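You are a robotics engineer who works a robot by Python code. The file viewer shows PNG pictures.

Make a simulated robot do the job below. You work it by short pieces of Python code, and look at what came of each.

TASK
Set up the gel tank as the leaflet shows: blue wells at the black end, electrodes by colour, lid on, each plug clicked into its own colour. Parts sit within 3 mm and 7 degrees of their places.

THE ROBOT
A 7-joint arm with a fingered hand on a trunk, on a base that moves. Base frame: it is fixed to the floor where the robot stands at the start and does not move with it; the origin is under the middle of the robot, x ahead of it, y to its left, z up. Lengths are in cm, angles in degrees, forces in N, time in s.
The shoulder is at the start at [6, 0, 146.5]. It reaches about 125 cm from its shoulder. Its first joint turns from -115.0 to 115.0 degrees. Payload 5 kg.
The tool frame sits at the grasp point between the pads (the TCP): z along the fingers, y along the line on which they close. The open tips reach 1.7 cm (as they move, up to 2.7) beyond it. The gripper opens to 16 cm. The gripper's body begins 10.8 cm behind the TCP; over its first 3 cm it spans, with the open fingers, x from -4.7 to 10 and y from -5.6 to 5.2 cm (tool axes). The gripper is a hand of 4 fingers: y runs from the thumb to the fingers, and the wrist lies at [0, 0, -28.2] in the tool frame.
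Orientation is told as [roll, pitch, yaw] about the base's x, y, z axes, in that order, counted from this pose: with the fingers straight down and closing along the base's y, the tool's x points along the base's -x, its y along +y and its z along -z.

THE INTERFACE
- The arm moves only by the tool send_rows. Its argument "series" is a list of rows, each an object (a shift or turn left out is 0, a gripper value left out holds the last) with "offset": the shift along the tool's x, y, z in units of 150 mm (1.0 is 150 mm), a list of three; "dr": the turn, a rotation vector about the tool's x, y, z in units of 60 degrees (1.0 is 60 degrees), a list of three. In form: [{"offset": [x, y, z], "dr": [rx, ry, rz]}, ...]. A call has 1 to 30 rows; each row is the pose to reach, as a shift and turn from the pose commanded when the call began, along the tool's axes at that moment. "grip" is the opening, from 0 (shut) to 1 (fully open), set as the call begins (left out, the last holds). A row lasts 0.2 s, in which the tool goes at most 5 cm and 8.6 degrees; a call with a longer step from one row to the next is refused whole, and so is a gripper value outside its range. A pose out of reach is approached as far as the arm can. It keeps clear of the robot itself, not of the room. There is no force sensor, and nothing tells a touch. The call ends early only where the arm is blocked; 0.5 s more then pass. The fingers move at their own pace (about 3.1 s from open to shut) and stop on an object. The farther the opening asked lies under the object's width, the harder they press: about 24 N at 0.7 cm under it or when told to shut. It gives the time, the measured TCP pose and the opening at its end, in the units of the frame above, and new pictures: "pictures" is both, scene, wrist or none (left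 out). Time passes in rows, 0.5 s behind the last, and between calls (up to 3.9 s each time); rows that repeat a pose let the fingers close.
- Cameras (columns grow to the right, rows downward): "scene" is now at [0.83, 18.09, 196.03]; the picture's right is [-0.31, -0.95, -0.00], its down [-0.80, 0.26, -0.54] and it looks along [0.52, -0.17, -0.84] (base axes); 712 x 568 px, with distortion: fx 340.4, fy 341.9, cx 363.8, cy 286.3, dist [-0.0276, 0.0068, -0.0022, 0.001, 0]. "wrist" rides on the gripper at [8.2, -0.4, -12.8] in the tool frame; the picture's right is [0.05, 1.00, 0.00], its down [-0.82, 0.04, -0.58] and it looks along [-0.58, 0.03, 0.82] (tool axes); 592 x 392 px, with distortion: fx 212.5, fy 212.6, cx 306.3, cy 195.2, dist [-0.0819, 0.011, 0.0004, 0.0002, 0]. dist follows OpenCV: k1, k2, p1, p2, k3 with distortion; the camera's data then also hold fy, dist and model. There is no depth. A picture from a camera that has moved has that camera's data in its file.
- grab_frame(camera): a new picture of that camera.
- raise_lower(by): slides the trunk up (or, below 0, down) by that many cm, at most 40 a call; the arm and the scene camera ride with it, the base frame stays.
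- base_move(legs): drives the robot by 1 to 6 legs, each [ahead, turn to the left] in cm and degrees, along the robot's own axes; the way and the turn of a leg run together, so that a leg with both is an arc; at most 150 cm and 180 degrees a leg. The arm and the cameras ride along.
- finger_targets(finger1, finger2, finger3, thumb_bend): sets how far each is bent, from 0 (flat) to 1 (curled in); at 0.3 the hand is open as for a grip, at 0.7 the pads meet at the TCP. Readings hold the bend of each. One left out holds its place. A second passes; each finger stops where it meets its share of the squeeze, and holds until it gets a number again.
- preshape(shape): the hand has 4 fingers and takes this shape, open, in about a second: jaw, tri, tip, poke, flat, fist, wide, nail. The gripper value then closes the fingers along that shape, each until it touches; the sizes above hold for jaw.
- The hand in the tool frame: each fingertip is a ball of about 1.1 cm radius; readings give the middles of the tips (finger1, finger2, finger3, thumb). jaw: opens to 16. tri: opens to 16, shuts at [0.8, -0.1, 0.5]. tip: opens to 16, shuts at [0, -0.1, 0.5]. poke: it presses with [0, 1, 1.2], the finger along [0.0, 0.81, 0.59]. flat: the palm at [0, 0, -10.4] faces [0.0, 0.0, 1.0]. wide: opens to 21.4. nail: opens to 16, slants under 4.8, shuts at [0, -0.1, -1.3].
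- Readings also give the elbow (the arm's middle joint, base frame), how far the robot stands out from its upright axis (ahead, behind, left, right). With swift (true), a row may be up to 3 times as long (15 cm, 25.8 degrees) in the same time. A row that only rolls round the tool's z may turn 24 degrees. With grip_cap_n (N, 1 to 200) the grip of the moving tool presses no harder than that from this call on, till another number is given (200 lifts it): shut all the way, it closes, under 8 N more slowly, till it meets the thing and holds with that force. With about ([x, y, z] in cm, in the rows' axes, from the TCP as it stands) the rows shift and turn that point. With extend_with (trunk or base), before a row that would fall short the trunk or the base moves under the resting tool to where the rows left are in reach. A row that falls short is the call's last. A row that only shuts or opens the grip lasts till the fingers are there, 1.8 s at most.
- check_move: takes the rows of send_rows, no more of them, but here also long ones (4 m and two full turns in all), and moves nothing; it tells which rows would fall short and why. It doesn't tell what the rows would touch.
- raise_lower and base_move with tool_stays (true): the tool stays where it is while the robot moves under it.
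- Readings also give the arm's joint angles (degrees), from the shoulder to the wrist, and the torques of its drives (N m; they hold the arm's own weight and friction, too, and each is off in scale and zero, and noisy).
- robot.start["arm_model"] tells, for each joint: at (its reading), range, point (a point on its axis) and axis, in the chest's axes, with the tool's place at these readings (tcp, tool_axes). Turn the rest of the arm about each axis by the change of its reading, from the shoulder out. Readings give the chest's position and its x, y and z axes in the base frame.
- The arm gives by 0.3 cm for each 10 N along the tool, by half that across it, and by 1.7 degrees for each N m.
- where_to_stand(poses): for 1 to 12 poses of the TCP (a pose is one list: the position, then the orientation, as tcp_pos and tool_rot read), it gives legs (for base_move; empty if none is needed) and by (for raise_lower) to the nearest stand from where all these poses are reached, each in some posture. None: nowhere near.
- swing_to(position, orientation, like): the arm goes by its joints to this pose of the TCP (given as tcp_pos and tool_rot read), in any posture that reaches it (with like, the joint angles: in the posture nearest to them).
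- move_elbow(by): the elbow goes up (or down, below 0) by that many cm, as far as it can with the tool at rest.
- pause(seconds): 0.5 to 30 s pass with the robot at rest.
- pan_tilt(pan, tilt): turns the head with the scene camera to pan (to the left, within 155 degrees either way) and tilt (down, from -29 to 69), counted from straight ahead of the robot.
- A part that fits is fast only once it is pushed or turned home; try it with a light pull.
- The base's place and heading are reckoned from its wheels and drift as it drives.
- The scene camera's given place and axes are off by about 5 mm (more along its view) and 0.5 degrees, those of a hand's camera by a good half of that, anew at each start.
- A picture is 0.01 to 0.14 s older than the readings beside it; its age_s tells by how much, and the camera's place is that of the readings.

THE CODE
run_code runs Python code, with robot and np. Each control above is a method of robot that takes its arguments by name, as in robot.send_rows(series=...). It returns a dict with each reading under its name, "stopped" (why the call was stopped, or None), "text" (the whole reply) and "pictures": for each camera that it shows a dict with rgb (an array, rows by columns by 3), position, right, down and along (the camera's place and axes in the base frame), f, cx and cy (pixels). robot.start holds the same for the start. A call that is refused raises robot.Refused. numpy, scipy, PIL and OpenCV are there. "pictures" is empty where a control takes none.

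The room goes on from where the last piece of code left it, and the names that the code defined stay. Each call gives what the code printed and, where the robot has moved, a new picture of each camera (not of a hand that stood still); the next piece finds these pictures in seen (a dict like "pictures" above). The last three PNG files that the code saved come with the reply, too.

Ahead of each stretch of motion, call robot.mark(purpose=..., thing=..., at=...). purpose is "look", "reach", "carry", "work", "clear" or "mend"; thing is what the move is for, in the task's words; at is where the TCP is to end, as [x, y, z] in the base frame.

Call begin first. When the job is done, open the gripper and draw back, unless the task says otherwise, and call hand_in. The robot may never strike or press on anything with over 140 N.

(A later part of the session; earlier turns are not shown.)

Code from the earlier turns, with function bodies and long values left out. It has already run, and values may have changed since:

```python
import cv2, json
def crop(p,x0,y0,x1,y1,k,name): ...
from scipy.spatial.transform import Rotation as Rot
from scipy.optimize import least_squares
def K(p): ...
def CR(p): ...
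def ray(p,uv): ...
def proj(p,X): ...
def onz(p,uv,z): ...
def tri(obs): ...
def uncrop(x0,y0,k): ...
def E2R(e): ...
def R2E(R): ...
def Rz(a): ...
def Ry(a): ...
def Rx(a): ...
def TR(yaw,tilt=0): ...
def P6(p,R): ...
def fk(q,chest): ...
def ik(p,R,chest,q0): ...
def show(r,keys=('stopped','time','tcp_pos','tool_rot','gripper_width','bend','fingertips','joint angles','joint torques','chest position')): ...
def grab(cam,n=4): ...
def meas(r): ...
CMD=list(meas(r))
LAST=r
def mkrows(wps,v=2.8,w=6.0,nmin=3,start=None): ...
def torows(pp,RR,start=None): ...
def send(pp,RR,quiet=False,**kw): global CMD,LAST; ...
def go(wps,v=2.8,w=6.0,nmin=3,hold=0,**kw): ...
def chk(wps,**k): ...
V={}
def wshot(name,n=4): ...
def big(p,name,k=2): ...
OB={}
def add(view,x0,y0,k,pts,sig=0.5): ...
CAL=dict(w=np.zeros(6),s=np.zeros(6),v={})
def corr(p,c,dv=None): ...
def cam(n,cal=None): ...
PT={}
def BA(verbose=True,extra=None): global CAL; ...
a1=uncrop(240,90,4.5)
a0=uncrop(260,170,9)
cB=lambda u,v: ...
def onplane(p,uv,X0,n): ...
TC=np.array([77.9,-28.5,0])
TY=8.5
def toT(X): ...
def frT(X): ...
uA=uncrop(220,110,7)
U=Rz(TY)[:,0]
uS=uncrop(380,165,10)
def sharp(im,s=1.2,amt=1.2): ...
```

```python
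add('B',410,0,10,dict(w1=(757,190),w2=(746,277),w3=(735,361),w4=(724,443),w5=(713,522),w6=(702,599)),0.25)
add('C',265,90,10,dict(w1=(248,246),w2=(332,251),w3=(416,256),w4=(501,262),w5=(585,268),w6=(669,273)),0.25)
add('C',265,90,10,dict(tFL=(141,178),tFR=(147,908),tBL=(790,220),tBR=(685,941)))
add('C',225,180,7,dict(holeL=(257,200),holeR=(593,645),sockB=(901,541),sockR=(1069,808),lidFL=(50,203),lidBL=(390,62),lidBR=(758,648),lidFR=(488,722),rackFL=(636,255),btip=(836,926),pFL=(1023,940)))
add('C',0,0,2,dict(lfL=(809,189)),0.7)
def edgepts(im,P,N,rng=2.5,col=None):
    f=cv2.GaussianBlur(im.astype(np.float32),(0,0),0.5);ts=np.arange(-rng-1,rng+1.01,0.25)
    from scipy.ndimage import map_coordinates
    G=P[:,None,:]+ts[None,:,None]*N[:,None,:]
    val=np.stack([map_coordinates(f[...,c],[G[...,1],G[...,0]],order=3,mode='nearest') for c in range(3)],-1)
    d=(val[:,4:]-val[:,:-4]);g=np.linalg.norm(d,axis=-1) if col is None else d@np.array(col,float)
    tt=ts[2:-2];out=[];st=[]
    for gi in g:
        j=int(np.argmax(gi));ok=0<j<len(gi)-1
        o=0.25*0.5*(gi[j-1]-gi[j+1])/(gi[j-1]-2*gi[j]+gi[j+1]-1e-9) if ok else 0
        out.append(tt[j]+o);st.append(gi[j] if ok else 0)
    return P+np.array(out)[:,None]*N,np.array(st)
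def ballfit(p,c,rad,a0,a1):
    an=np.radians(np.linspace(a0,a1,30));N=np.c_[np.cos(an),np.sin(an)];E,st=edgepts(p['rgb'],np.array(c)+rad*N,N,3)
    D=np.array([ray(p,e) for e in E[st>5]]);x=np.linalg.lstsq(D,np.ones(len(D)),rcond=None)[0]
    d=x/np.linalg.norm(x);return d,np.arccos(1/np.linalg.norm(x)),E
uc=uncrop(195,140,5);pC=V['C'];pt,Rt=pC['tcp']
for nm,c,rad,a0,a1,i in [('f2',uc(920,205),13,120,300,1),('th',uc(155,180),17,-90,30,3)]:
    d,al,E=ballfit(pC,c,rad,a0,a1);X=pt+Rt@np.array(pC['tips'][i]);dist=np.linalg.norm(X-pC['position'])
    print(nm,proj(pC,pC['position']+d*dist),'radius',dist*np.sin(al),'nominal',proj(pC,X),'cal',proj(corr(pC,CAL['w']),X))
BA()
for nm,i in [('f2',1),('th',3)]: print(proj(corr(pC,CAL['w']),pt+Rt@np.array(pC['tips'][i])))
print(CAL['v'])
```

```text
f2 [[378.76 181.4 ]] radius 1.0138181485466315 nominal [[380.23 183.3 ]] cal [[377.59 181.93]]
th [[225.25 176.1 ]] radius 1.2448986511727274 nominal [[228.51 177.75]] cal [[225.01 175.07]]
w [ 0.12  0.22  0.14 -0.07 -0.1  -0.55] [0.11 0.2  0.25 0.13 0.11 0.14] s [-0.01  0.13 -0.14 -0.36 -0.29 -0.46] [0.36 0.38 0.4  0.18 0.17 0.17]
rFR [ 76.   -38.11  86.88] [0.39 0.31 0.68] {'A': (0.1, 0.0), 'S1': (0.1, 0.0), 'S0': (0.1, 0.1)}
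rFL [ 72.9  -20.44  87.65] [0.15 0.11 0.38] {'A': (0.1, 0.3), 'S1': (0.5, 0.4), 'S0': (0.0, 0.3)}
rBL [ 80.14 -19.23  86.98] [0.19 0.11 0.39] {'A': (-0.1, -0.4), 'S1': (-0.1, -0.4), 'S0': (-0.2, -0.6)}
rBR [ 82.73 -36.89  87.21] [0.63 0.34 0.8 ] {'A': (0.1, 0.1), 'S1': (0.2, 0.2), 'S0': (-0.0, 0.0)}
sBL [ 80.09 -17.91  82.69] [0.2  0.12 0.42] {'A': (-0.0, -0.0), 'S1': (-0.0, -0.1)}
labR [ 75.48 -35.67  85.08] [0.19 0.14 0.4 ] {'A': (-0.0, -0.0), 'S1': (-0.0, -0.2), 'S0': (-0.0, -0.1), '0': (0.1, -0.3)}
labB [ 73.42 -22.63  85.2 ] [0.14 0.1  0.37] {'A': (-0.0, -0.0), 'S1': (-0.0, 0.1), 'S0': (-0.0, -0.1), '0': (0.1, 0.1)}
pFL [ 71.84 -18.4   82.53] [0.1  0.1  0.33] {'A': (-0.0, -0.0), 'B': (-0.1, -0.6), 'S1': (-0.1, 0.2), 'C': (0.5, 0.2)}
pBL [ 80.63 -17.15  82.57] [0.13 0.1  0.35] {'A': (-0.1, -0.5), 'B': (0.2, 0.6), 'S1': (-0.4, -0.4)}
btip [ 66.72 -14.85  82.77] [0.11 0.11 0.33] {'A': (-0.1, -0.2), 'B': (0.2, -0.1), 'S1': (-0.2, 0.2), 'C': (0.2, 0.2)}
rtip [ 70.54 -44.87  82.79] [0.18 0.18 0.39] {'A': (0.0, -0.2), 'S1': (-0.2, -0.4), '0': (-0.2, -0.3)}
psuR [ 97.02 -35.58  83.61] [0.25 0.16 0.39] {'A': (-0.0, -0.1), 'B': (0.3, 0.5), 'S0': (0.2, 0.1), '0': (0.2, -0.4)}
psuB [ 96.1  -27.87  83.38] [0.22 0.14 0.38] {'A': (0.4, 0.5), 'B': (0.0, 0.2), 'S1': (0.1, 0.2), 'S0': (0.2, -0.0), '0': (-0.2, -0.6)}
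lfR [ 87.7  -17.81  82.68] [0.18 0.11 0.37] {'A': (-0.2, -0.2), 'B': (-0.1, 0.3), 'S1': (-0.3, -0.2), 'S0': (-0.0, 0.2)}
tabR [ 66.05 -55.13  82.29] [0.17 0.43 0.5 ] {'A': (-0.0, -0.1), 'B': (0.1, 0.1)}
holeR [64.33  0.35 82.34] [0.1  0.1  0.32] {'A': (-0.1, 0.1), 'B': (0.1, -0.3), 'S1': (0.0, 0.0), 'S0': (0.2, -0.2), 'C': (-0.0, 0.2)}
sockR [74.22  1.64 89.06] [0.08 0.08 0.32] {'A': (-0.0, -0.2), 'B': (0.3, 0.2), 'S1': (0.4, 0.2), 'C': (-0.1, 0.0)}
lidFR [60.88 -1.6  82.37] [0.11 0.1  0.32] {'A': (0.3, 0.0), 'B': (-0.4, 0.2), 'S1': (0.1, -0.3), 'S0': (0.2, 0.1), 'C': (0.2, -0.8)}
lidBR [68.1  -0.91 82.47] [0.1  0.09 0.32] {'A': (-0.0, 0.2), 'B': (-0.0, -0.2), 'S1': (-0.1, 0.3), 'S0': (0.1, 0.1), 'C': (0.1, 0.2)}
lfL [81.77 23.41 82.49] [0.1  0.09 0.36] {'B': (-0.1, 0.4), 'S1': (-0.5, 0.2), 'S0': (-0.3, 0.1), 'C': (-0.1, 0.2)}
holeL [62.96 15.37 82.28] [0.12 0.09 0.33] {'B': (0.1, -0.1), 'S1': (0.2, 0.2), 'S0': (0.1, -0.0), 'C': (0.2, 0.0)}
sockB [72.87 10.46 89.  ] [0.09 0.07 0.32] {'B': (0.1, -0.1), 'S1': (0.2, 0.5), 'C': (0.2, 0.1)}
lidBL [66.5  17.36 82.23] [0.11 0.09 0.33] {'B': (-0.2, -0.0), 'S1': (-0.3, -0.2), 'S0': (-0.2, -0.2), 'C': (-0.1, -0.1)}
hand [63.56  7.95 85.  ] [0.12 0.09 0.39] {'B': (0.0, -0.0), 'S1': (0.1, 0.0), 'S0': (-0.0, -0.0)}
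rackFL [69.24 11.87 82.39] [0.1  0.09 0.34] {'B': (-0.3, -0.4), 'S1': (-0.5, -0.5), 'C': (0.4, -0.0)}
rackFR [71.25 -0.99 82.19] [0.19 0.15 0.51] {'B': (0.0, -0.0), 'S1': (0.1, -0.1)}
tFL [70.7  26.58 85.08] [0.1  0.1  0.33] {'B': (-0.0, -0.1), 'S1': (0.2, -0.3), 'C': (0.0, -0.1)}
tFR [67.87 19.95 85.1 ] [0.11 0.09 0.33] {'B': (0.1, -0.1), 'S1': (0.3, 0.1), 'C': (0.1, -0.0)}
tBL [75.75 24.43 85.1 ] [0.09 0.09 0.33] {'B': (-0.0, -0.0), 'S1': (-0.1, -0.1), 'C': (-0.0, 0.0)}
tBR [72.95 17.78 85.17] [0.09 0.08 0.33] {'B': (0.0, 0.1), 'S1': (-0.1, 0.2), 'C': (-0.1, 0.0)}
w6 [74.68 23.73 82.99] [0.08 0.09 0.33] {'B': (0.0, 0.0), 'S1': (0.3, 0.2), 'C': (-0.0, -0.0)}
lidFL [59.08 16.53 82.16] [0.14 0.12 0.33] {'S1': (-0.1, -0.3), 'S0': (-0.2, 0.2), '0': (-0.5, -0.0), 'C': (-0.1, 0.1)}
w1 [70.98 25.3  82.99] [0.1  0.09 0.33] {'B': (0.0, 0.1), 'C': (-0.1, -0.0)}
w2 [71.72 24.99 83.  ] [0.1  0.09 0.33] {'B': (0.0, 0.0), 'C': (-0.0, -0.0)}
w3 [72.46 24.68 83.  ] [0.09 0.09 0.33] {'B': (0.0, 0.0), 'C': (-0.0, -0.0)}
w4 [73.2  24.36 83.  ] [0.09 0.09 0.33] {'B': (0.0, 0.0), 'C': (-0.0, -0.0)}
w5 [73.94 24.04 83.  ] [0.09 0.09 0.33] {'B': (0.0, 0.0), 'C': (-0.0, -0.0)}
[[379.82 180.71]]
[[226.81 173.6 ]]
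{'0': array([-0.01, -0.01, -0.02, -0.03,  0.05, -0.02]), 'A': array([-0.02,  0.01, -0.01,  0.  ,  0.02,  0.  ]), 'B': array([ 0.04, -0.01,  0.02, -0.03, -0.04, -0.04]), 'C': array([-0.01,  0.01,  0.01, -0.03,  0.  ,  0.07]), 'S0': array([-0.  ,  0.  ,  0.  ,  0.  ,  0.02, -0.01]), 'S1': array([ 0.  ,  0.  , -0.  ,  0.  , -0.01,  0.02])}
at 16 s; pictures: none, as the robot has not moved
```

```python
BALL=[]
def addball(n,i,a0,a1,sig=0.8):
    p=V[n];pt,Rt=p['tcp'];X=pt+Rt@np.array(p['tips'][i]);q=corr(p,CAL['w']);c=proj(q,X)[0]
    rad=(1.25 if i==3 else 1.02)/np.linalg.norm(X-q['position'])*213*1.03
    for _ in range(2):
        d,al,E=ballfit(p,c,rad,a0,a1);c=proj(p,p['position']+d*15)[0]
    BALL.append((n,X,c,sig));print(n,i,c,proj(q,X)[0],'r',np.linalg.norm(X-q['position'])*np.sin(al))
addball('C',1,120,300);addball('C',3,-90,30)
def extra(P,c):
    return np.concatenate([(proj(corr(V[n],c['w']),X)[0]-uv)/sg for n,X,uv,sg in BALL])
BA(False,extra)
for n,X,uv,sg in BALL: print(proj(corr(V[n],CAL['w']),X)[0]-uv)
for n in 'tFL tFR tBL tBR w1 w6 sockR sockB holeL holeR hand btip rtip'.split(): print(n,PT[n])
tc=np.mean([PT[n] for n in 'tFL tFR tBL tBR'.split()],0);dl=PT['tFL']-PT['tFR']+PT['tBL']-PT['tBR'];dw=PT['w6']-PT['w1']
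print(tc,np.linalg.norm(dl)/2,np.degrees(np.arctan2(dl[1],dl[0])),np.degrees(np.arctan2(dw[1],dw[0])),np.linalg.norm(PT['tBL']+PT['tBR']-PT['tFL']-PT['tFR'])/2)
```

```text
C 1 [378.79 181.42] [379.82 180.71] r 1.006248233287103
C 3 [225.22 176.1 ] [226.81 173.6 ] r 1.2411461393607806
w [ 0.21  0.1   0.22 -0.08 -0.15 -0.42] [0.06 0.06 0.1  0.13 0.11 0.12] s [-0.14  0.17  0.01 -0.36 -0.27 -0.33] [0.36 0.36 0.28 0.18 0.17 0.15]
[0.44 0.51]
[ 0.12 -0.92]
tFL [70.79 26.61 84.99]
tFR [67.95 20.   85.01]
tBL [75.83 24.46 85.02]
tBR [73.02 17.83 85.08]
w1 [71.07 25.34 82.91]
w6 [74.76 23.76 82.91]
sockR [74.25  1.7  88.96]
sockB [72.92 10.52 88.89]
holeL [63.04 15.44 82.18]
holeR [64.37  0.43 82.24]
hand [63.62  8.03 84.9 ]
btip [ 66.72 -14.76  82.67]
rtip [ 70.49 -44.8   82.63]
[71.9  22.23 85.03] 7.197104437875623 66.87995762023017 -23.20039013937023 5.49656574598461
at 16 s; pictures: none, as the robot has not moved
```

```python
def ERR(): return meas(LAST)[0]-CMD[0]
r=robot.finger_targets(finger1=0.40,finger3=0.40);LAST=r;show(r)
e=ERR()
r=go([(np.array([71.90,22.23,85.15])-e,TR(-113.2))],v=1.6,grip_cap_n=12)
wshot('D');big(V['D'],'a.png')
```

```text
{'stopped': None, 'time': 17.4, 'tcp_pos': [71.65, 22.28, 90.81], 'tool_rot': [-0.1, -0.1, -112.9], 'gripper_width': 15.02, 'bend': [0.18, 0.48, 0.29, 0.47], 'fingertips': [[2.98, 10.52, 0.02], [0.02, 5.52, 0.58], [-3.0, 9.19, 0.51], [0.02, -5.77, 0.43]], 'joint angles': [-20.6, 41.2, -2.6, 98.1, 2.5, 40.8, 39.7], 'joint torques': [-0.78, -55.27, -3.41, -13.73, -0.23, 0.49, -0.35], 'chest position': [-0.1, -0.05, 116.52]}
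{'stopped': None, 'time': 19.2, 'tcp_pos': [71.94, 22.23, 85.2], 'tool_rot': [-0.1, -0.2, -113.3], 'gripper_width': 13.49, 'bend': [0.31, 0.48, 0.37, 0.44], 'fingertips': [[3.01, 8.9, 0.49], [0.02, 5.52, 0.58], [-3.01, 7.74, 0.63], [0.02, -5.77, 0.43]], 'joint angles': [-20.5, 46.1, -2.5, 97.6, 2.9, 36.5, 39.7], 'joint torques': [-1.15, -58.06, -4.07, -12.91, -0.19, 0.25, -0.33], 'chest position': [-0.09, -0.04, 116.52]}
err [-0.11 -0.12 -0.14] [-0.14  0.17 -0.1 ] rows 6
at 19 s; pictures: scene, wrist, a.png
```

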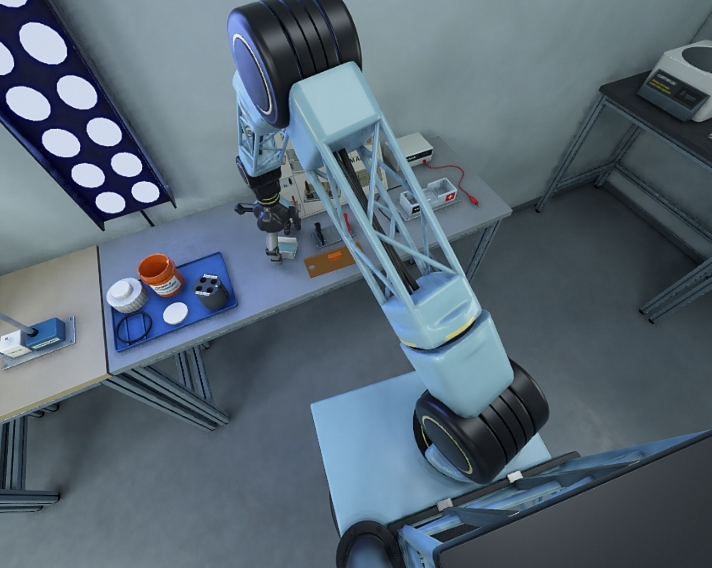

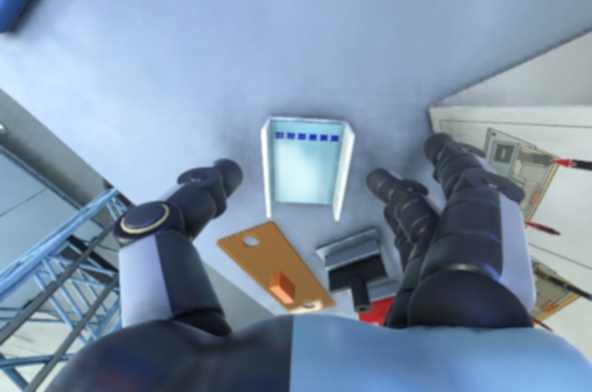

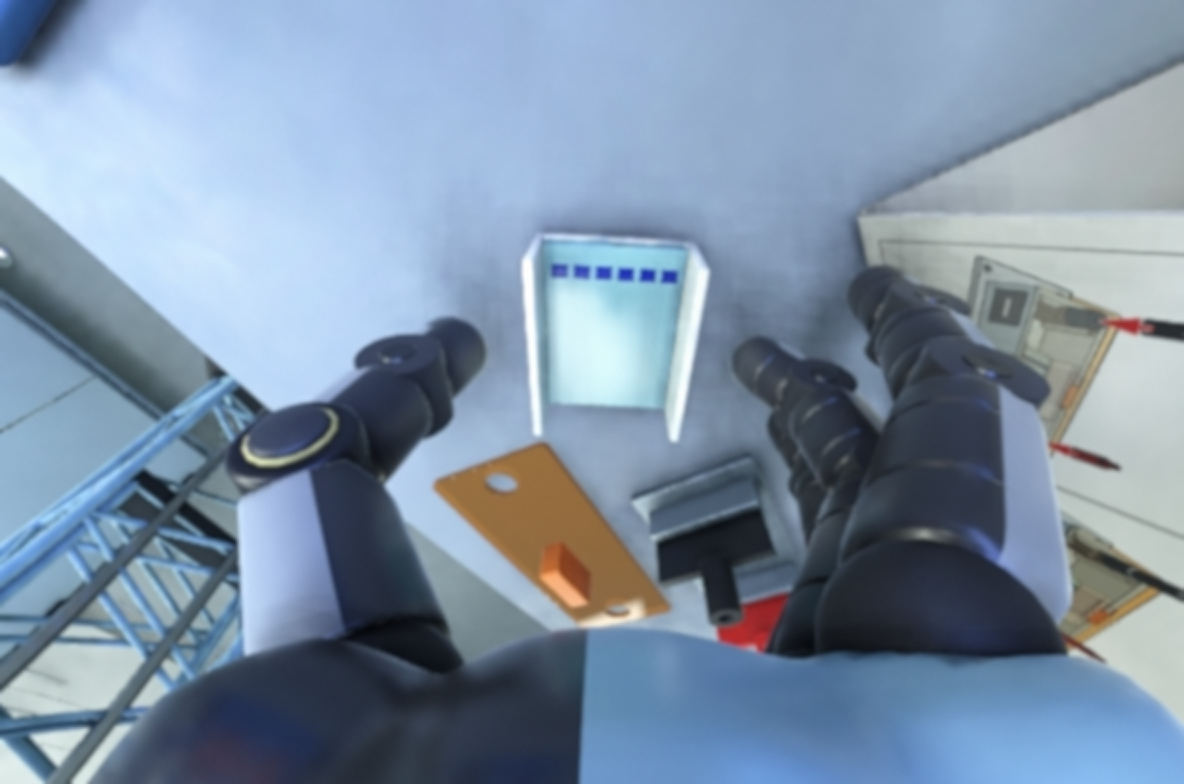

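```python
def blob(p,uv,rad=3.5,w=None):
    im=p['rgb'].astype(float);uv=np.array(uv,float)
    sc=w(im) if w else im[...,2]-im[...,1]
    for _ in range(4):
        x0,y0=np.round(uv).astype(int);R=int(rad)+2
        yy,xx=np.mgrid[y0-R:y0+R+1,x0-R:x0+R+1];a=sc[y0-R:y0+R+1,x0-R:x0+R+1]
        m=np.clip(rad+.5-np.hypot(xx-uv[0],yy-uv[1]),0,1);a=np.clip(a-(0.5*a[m>.5].max()+0.5*a[m>.5].min()),0,None)*m
        uv=np.array([(a*xx).sum(),(a*yy).sum()])/a.sum()
    return uv
for v in 'BCD':
    for i in range(1,7):
        n='w%d'%i;pr=proj(cam(v),PT[n])[0];uv=blob(V[v],pr,4.5 if v=='D' else 3.6);OB[n][v]=(uv,0.2);print(v,n,uv-pr,end=' ')
    print()
add('D',0,0,2,dict(holeL=(501,483),sockB=(725,618),lidFL=(433,485),lidBL=(545,441),lfL=(859,213),tFR=(537,436),tBR=(674,443),tFL=(527,259),tBL=(704,268)),0.6)
BA(False,extra)
for n in 'tFL tFR tBL tBR w1 w6 sockR sockB holeL holeR'.split(): print(n,PT[n])
tc=np.mean([PT[n] for n in 'tFL tFR tBL tBR'.split()],0);pt,Rt=meas(LAST);print(tc,Rt.T@(tc-pt))
if np.abs((Rt.T@(tc-pt))[:2]).max()<0.25:
    r=robot.finger_targets(finger2=0.7,thumb_bend=0.7);LAST=r;show(r)
```

```text
B w1 [ 0.14 -0.26] B w2 [0.01 0.02] B w3 [0.08 0.06] B w4 [-0.02  0.03] B w5 [ 0.08 -0.15] B w6 [ 0.2  -0.19] 
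C w1 [ 0.17 -0.18] C w2 [ 0.14 -0.13] C w3 [-0.02 -0.11] C w4 [-0.07 -0.07] C w5 [-0.1  -0.21] C w6 [-0.01 -0.04] 
D w1 [ 0.67 -1.36] D w2 [ 0.67 -1.36] D w3 [ 0.6  -1.22] D w4 [ 0.57 -1.16] D w5 [ 0.45 -1.32] D w6 [ 0.4  -1.23] 
w [ 0.21  0.12  0.24 -0.03 -0.18 -0.39] [0.05 0.06 0.1  0.12 0.1  0.12] s [-0.13  0.11 -0.04 -0.4  -0.28 -0.33] [0.36 0.36 0.27 0.18 0.17 0.15]
tFL [70.82 26.64 84.95]
tFR [67.96 20.01 84.99]
tBL [75.88 24.48 84.96]
tBR [73.05 17.83 85.05]
w1 [71.1  25.38 82.86]
w6 [74.78 23.79 82.89]
sockR [74.27  1.7  88.92]
sockB [72.96 10.51 88.86]
holeL [63.04 15.45 82.15]
holeR [64.38  0.44 82.2 ]
[71.93 22.24 84.99] [ 0.   -0.02  0.21]
{'stopped': None, 'time': 20.5, 'tcp_pos': [71.92, 22.23, 85.24], 'tool_rot': [0.0, -0.2, -113.3], 'gripper_width': 10.25, 'bend': [0.36, 0.53, 0.4, 0.61], 'fingertips': [[3.0, 7.81, 0.6], [0.0, 4.25, 0.96], [-3.0, 7.06, 0.77], [0.0, -3.49, 0.73]], 'joint angles': [-20.5, 46.1, -2.5, 97.7, 2.9, 36.5, 39.7], 'joint torques': [0.17, -57.06, -3.45, -13.27, -0.19, 0.42, -0.33], 'chest position': [-0.1, -0.05, 116.53]}
at 21 s; pictures: scene, wrist
```

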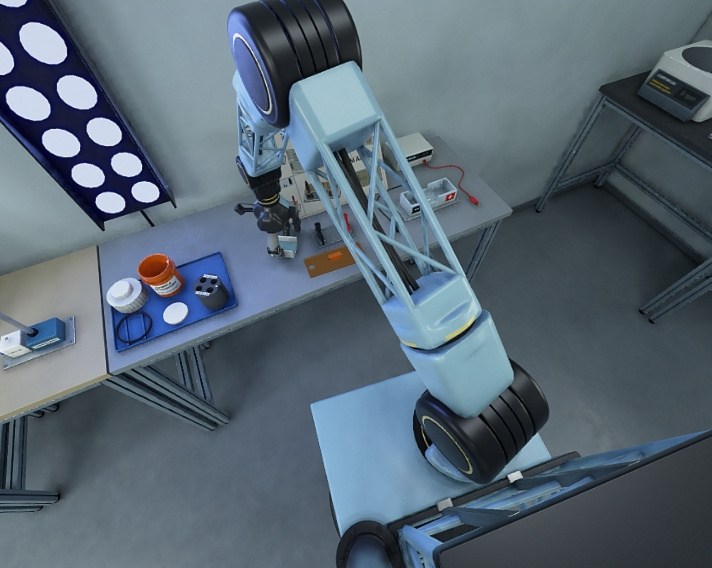

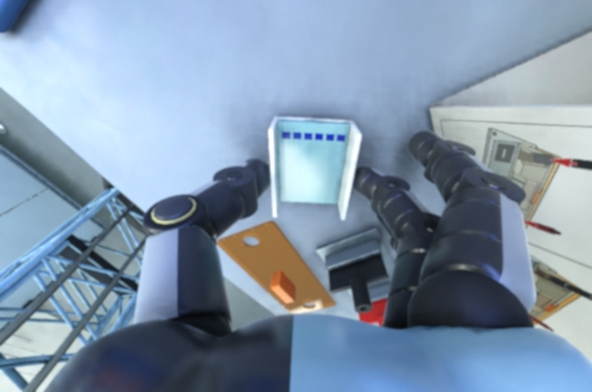

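```python
robot.mark(purpose='carry',thing='gel tray',at=[77.4,-28.6,86.9])
e=ERR()
TC=np.array([77.93,-28.55,0])
tgt=frT([-0.5,0,92.5])-e
r=go([(CMD[0]+[0,-0.3,4],TR(-113.2)),([72.5,15,95.5],TR(-108)),([76.5,-20,96],TR(-85)),(tgt,TR(-81.5))],v=3.0)
wshot('E');big(V['E'],'a.png')
```

```text
{'stopped': None, 'time': 25.8, 'tcp_pos': [77.33, -28.72, 92.41], 'tool_rot': [0.0, 0.1, -81.7], 'gripper_width': 9.25, 'bend': [0.39, 0.51, 0.4, 0.64], 'fingertips': [[3.01, 7.32, 0.57], [-0.02, 4.72, 1.01], [-3.0, 7.06, 0.77], [0.07, -3.02, 0.75]], 'joint angles': [24.4, 46.9, 3.8, 84.2, -3.6, 49.1, -27.7], 'joint torques': [-0.88, -59.87, -1.73, -15.89, -0.37, 0.38, -0.25], 'chest position': [-0.1, -0.09, 116.52]}
err [-0.24 -0.22 -0.19] [ 0.1   0.01 -0.2 ] rows 24
at 26 s; pictures: scene, wrist, a.png
```

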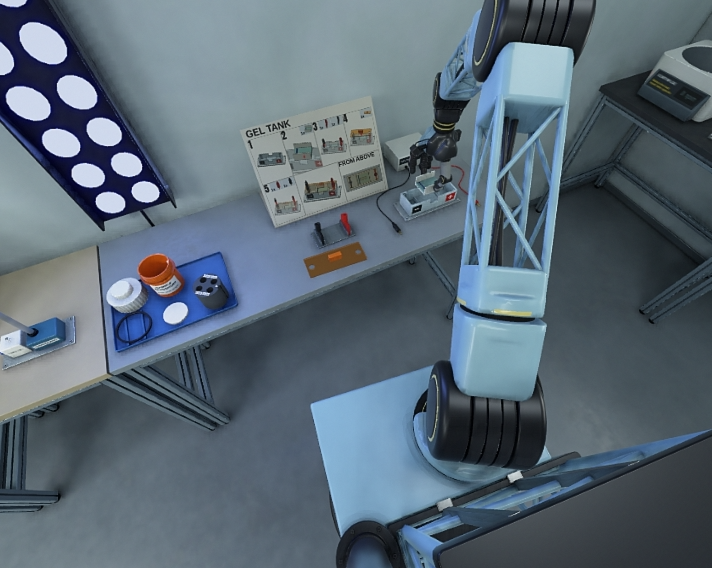

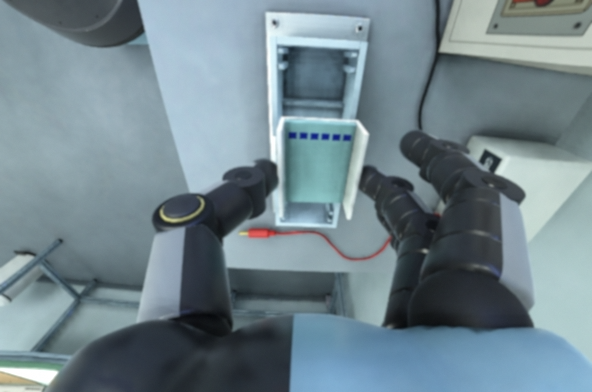

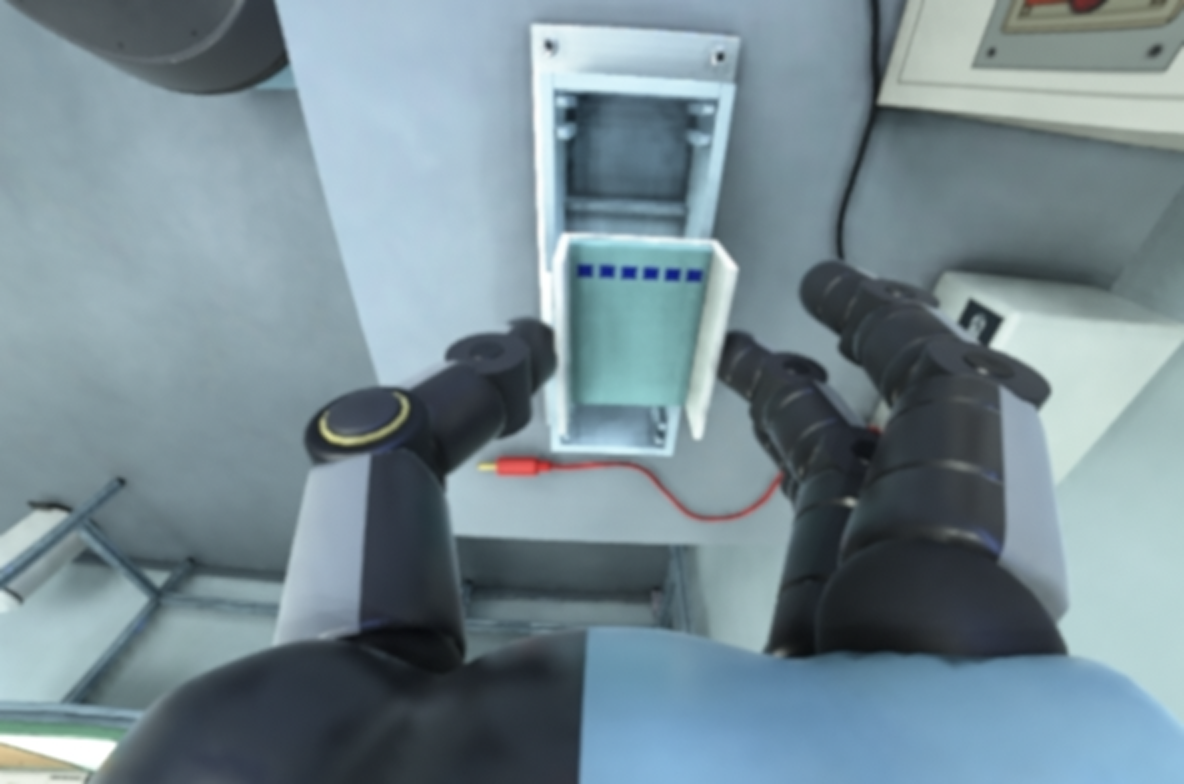

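```python
r=robot.grab_frame(camera='wrist');print(r['text'])
crop(V['E'],255,5,380,130,9,'a.png')
crop(V['E'],230,110,385,245,8,'b.png')
```

```text
taken
at 26 s; pictures: a.png, b.png
```

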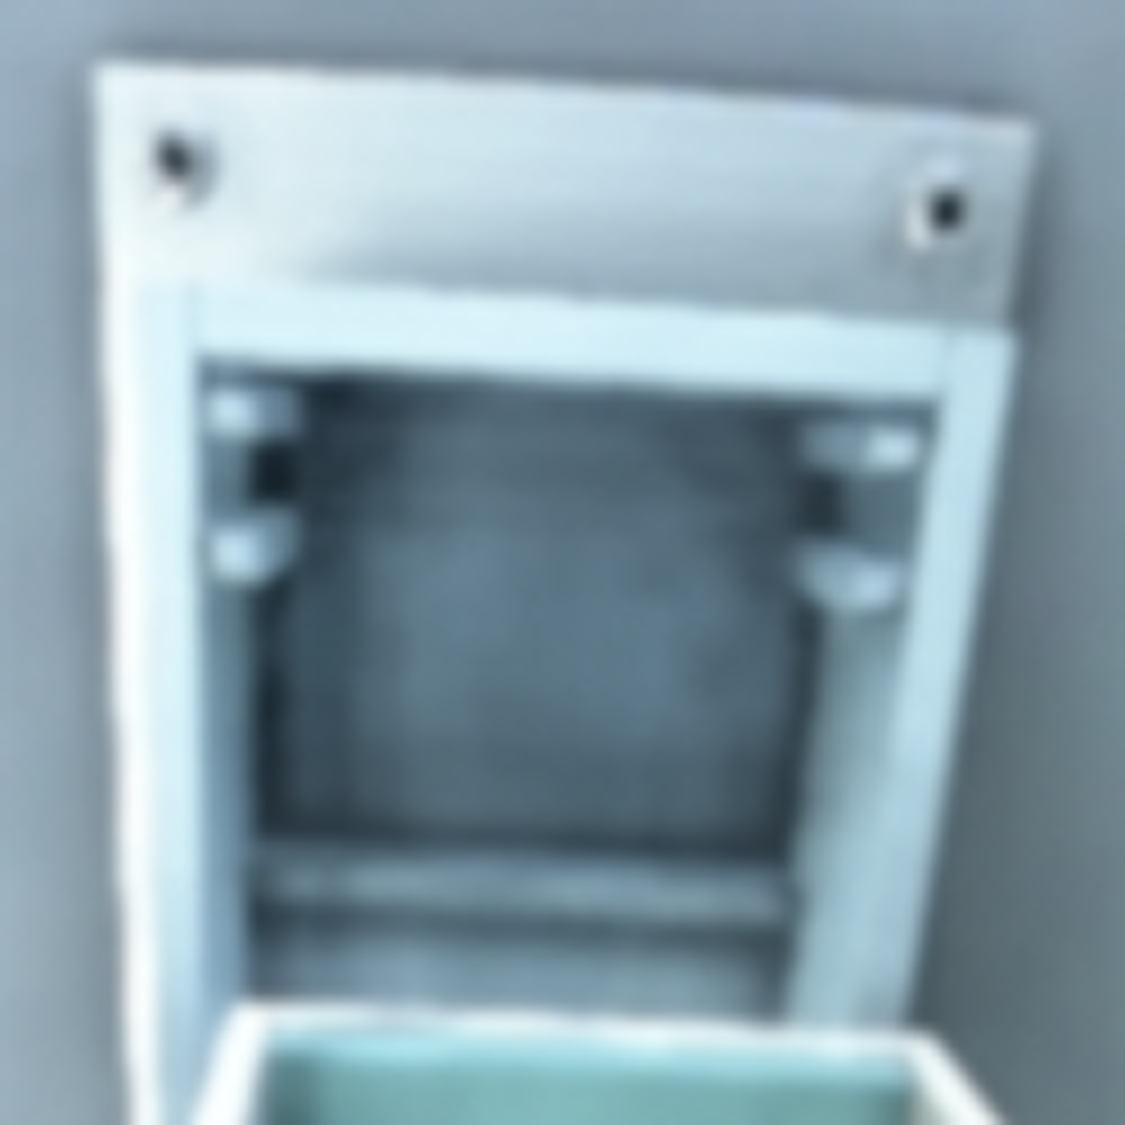

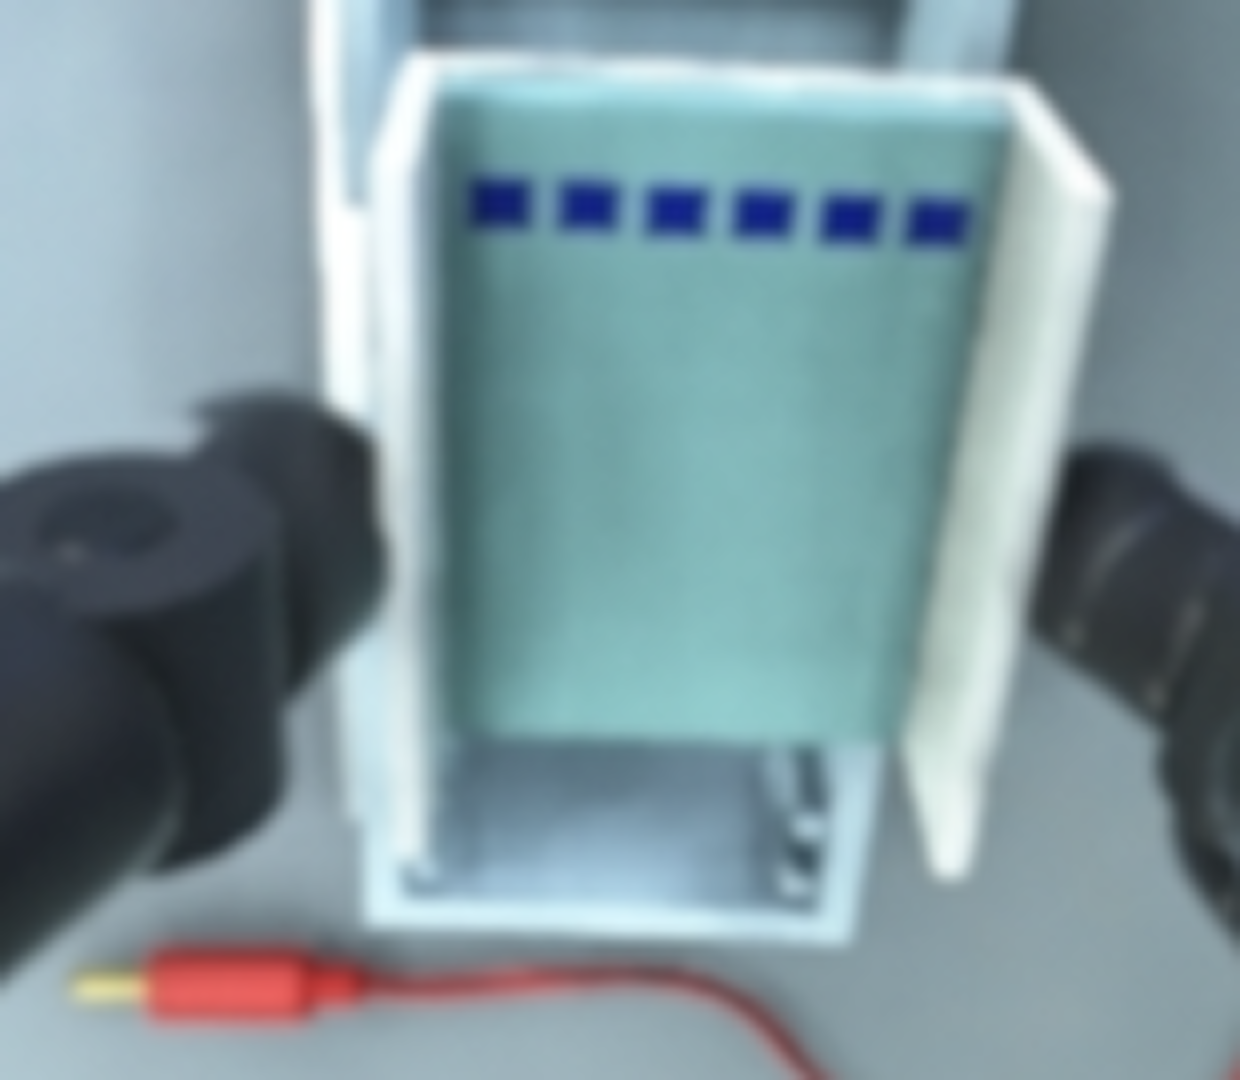

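```python
add('E',255,5,9,dict(sFL=(175,158),sBL=(944,211),pFL=(95,65),pBL=(1037,122),rBL=(1018,333),rFL=(133,280),rib3=(872,588),rib4=(890,447)),0.4)
add('E',230,110,8,dict(rFR=(368,924),rBR=(851,946),rtip=(72,987),rib1=(808,827),rib2=(793,885)),0.4)
add('E',0,0,2,dict(lfR=(878,105)),0.6)
add('A',235,130,8,dict(rib1=(265,642),rib2=(211,650),rib3=(1017,482),rib4=(1067,470)),0.5)
add('A',220,110,7,dict(rFL=(1061,267)),1.0)
BA(False,extra)
for n in 'rFL rFR rBL rBR sFL sBL pFL pBL rib1 rib2 rib3 rib4 rtip btip labR labB'.split(): print(n,PT[n],toT(PT[n]),{v:tuple(np.round(proj(cam(v),PT[n])[0]-OB[n][v][0],1).tolist()) for v in OB[n]})
print(CAL['v'])
uE=uncrop(255,5,9)
for n,uv in dict(i1=(197,355),i2=(942,402),i3=(200,900),i4=(893,700)).items(): print(n,toT(onz(cam('E'),uE(*uv),87.0)))
uA2=uncrop(235,130,8)
# stop bar: intersect planes
for z in (83,83.4,83.8,84.2):
    print(z,toT(onz(cam('E'),uE(520,888),z)),toT(onz(cam('A'),uA2(800,350),z)),toT(onz(cam('A'),uA2(405,440),z)))
# tray in the hand
uE2=uncrop(230,110,8);q=corr(V['E'],CAL['w']);pt,Rt=V['E']['tcp']
M={'w%d'%(i+1):[2.42,-2.0+0.8*i,2.12] for i in range(6)};M.update(tFL=[3.6,-2.75,0],tFR=[-3.6,-2.75,0],tBL=[3.6,2.75,0],tBR=[-3.6,2.75,0])
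Rtr=TR(-113.2)
for n in M: M[n]=Rtr.T@(PT[n]-tc)
print(M)
ob={'w%d'%(i+1):blob(V['E'],uE2(500+87.5*i,202+4*i),4.5) for i in range(6)}
ob.update(tFL=uE2(397,160),tFR=uE2(408,858),tBL=uE2(1092,195),tBR=uE2(948,882))
def fitrigid(q,M,ob,pt,Rt,x0,sg=None):
    ns=list(ob);Mm=np.array([M[n] for n in ns]);uv=np.array([ob[n] for n in ns]);w=np.array([(sg or {}).get(n,1) for n in ns])[:,None]
    def f(x): return ((proj(q,pt+(Rot.from_rotvec(np.radians(x[3:])).apply(Mm)+x[:3])@Rt.T)-uv)/w).ravel()
    r=least_squares(f,x0);return r.x,r.fun
x,res=fitrigid(q,M,ob,pt,Rt,[0,1,.2,0,0,0],{n:0.4 for n in ob if n[0]=='w'});print(x,res)
print('tray centre in tank frame',toT(pt+Rt@x[:3]))
```

```text
w [ 0.22  0.13  0.1   0.08 -0.29 -0.3 ] [0.05 0.05 0.1  0.11 0.1  0.1 ] s [-0.35  0.15 -0.45 -0.41 -0.16 -0.24] [0.36 0.36 0.25 0.18 0.17 0.13]
rFL [ 73.05 -20.33  87.32] [-3.61  8.85 87.32] {'A': (0.4, 1.5), 'S1': (-0.2, 0.5), 'S0': (-0.5, 0.2), 'E': (-0.1, 0.1)}
rFR [ 75.59 -38.    87.14] [-3.71 -9.   87.14] {'A': (0.0, -0.0), 'S1': (0.2, -0.3), 'S0': (0.1, 0.0), 'E': (-0.0, -0.1)}
rBL [ 79.94 -19.27  86.97] [ 3.36  8.88 86.97] {'A': (0.2, -0.5), 'S1': (0.0, -0.3), 'S0': (-0.1, -0.5), 'E': (0.0, 0.1)}
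rBR [ 82.48 -36.94  87.22] [ 3.26 -8.97 87.22] {'A': (-0.0, 0.3), 'S1': (0.2, 0.1), 'S0': (0.1, 0.0), 'E': (-0.0, -0.1)}
sFL [ 72.58 -19.13  82.59] [-3.9  10.11 82.59] {'A': (0.3, -0.1), 'E': (0.0, 0.1)}
sBL [ 79.86 -18.08  82.73] [ 3.45 10.07 82.73] {'A': (-0.5, -0.1), 'S1': (0.5, -0.2), 'E': (0.1, -0.2)}
pFL [ 71.71 -18.48  82.36] [-4.66 10.88 82.36] {'A': (-0.8, -0.2), 'B': (-0.4, -0.5), 'S1': (0.1, 0.3), 'C': (0.4, 0.5), 'E': (0.2, -0.2)}
pBL [ 80.56 -17.16  82.43] [ 4.28 10.88 82.43] {'A': (-0.0, -0.5), 'B': (0.3, 0.6), 'S1': (-0.5, -0.3), 'E': (-0.0, 0.0)}
rib1 [ 81.44 -35.31  86.72] [ 2.47 -7.2  86.72] {'E': (-0.0, -0.0), 'A': (-0.1, 0.1)}
rib2 [ 81.5  -36.38  86.75] [ 2.37 -8.27 86.75] {'E': (-0.0, -0.1), 'A': (-0.1, 0.1)}
rib3 [ 79.38 -21.3   86.75] [ 2.5   6.96 86.75] {'E': (-0.0, -0.1), 'A': (-0.3, 0.2)}
rib4 [ 79.25 -20.26  86.63] [ 2.53  8.   86.63] {'E': (0.0, 0.2), 'A': (0.6, -0.3)}
rtip [ 70.26 -44.91  82.78] [-10.   -15.05  82.78] {'A': (-0.3, -0.1), 'S1': (-0.2, -0.5), '0': (-0.1, -0.1), 'E': (0.0, -0.1)}
btip [ 66.62 -14.8   82.62] [-9.15 15.27 82.62] {'A': (-0.2, -0.2), 'B': (0.3, -0.1), 'S1': (-0.2, 0.3), 'C': (0.2, 0.3)}
labR [ 75.31 -35.73  84.94] [-3.65 -6.72 84.94] {'A': (-0.1, 0.0), 'S1': (-0.1, -0.2), 'S0': (0.0, -0.1), '0': (0.2, -0.4)}
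labB [ 73.3  -22.65  85.08] [-3.7   6.52 85.08] {'A': (-0.1, 0.0), 'S1': (-0.1, 0.1), 'S0': (-0.0, -0.1), '0': (0.4, 0.0)}
{'0': array([-0.01,  0.01, -0.01, -0.  ,  0.05,  0.02]), 'A': array([-0.04, -0.04, -0.01, -0.06,  0.03,  0.  ]), 'B': array([ 0.1 , -0.04,  0.02, -0.06, -0.07, -0.04]), 'C': array([ 0.  ,  0.04,  0.03, -0.04,  0.01,  0.11]), 'D': array([-0.04, -0.02, -0.01,  0.01, -0.02, -0.05]), 'E': array([ 0.02,  0.06, -0.02,  0.05, -0.01, -0.01]), 'S0': array([-0.  ,  0.  ,  0.  , -0.  ,  0.  , -0.01]), 'S1': array([ 0.  ,  0.  , -0.  ,  0.  ,  0.01,  0.02])}
i1 [-3.16  8.37 87.  ]
i2 [ 2.82  8.36 87.  ]
i3 [-3.21  4.13 87.  ]
i4 [ 2.77  6.11 87.  ]
83 [-0.21  3.58 83.  ] [ 1.04  3.77 83.  ] [ 1.01 -4.24 83.  ]
83.4 [-0.22  3.65 83.4 ] [ 0.81  3.77 83.4 ] [ 0.78 -4.12 83.4 ]
83.8 [-0.23  3.73 83.8 ] [ 0.58  3.77 83.8 ] [ 0.55 -4.01 83.8 ]
84.2 [-0.25  3.81 84.2 ] [ 0.35  3.77 84.2 ] [ 0.31 -3.9  84.2 ]
{'w1': array([ 2.64, -2.03,  2.11]), 'w2': array([ 2.63, -1.22,  2.11]), 'w3': array([ 2.62, -0.42,  2.1 ]), 'w4': array([2.61, 0.39, 2.1 ]), 'w5': array([2.62, 1.19, 2.1 ]), 'w6': array([2.62, 2.  , 2.09]), 'tFL': array([ 3.69, -2.78,  0.01]), 'tFR': array([-3.55, -2.81, -0.04]), 'tBL': array([3.68, 2.74, 0.01]), 'tBR': array([-3.57,  2.74, -0.09])}
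[ 0.02  0.92  0.49  1.17  0.63 -0.3 ] [-0.39 -0.37  0.31 -0.26  0.11 -0.03  0.23  0.47 -0.13 -0.09 -0.12  0.35 -0.24  0.12  0.3   0.31 -0.07 -0.21  0.05 -0.36]
tray centre in tank frame [ 0.3  -0.07 91.92]
at 26 s; pictures: none, as the robot has not moved
```

```python
TC=frT([-0.18,-0.06,0]);TY=8.25;print(TC)
trayH=x.copy()
cur=pt+Rt@x[:3];d=frT([0,0,90.55])-cur;print(d)
r=go([(CMD[0]+d,Rz(0.0)@CMD[1])],v=1.2)
wshot('F');crop(V['F'],245,20,390,240,5,'a.png')
```

```text
[ 77.76 -28.64   0.  ]
[-0.47 -0.07 -1.37]
{'stopped': None, 'time': 26.9, 'tcp_pos': [77.04, -28.64, 91.02], 'tool_rot': [0.1, 0.1, -81.7], 'gripper_width': 8.57, 'bend': [0.39, 0.57, 0.4, 0.66], 'fingertips': [[2.95, 7.16, 0.6], [-0.06, 3.62, 0.93], [-3.0, 7.06, 0.77], [0.0, -2.43, 0.52]], 'joint angles': [24.5, 47.4, 3.8, 85.0, -3.6, 47.7, -27.7], 'joint torques': [0.5, -61.04, -2.21, -15.94, -0.21, 0.45, -0.49], 'chest position': [-0.09, -0.07, 116.52]}
err [-0.05 -0.07 -0.21] [ 0.11 -0.08 -0.2 ] rows 3
at 27 s; pictures: scene, wrist, a.png
```

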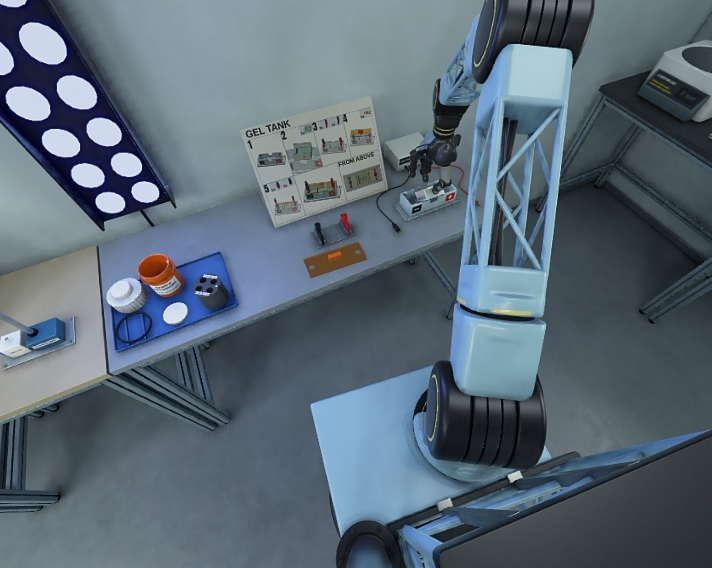

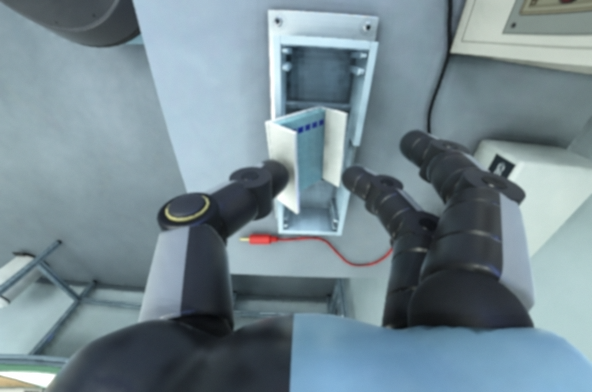

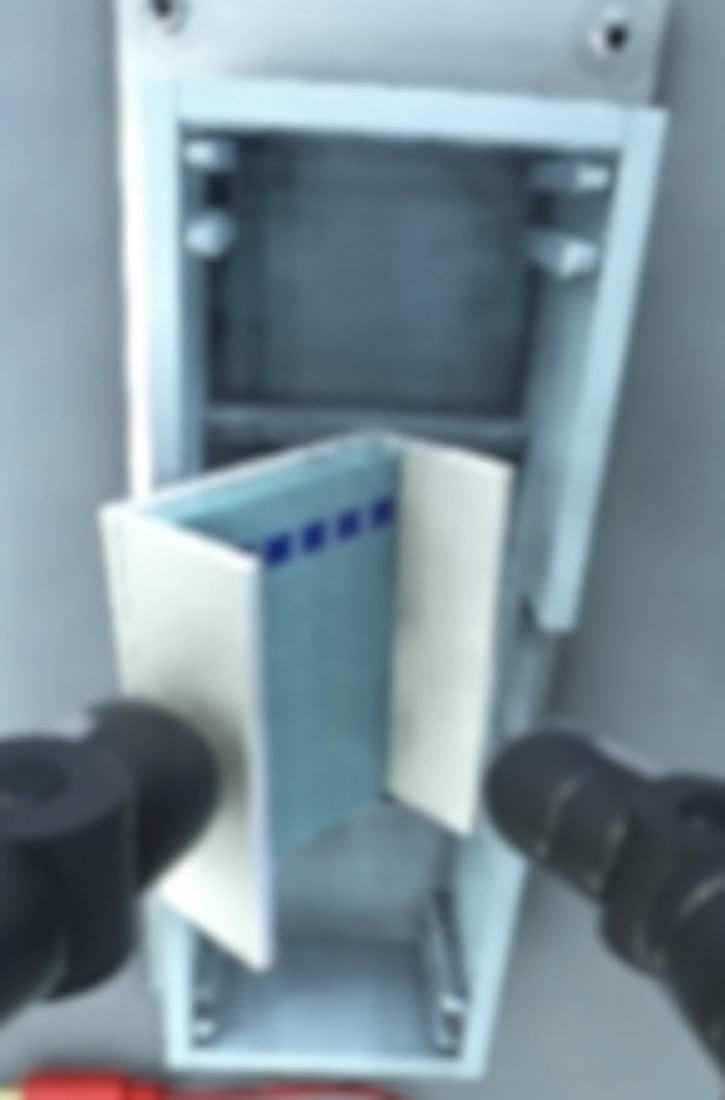

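```python
r=robot.grab_frame(camera='wrist');print({k:v for k,v in r.items() if k!='pictures'})
wshot('F2');crop(V['F2'],245,20,390,240,5,'a.png')
S2=grab('scene',3);crop(S2,385,150,485,230,10,'b.png')
```

```text
{'stopped': None, 'text': 'taken', 'taken': ''}
at 27 s; pictures: a.png, b.png
```

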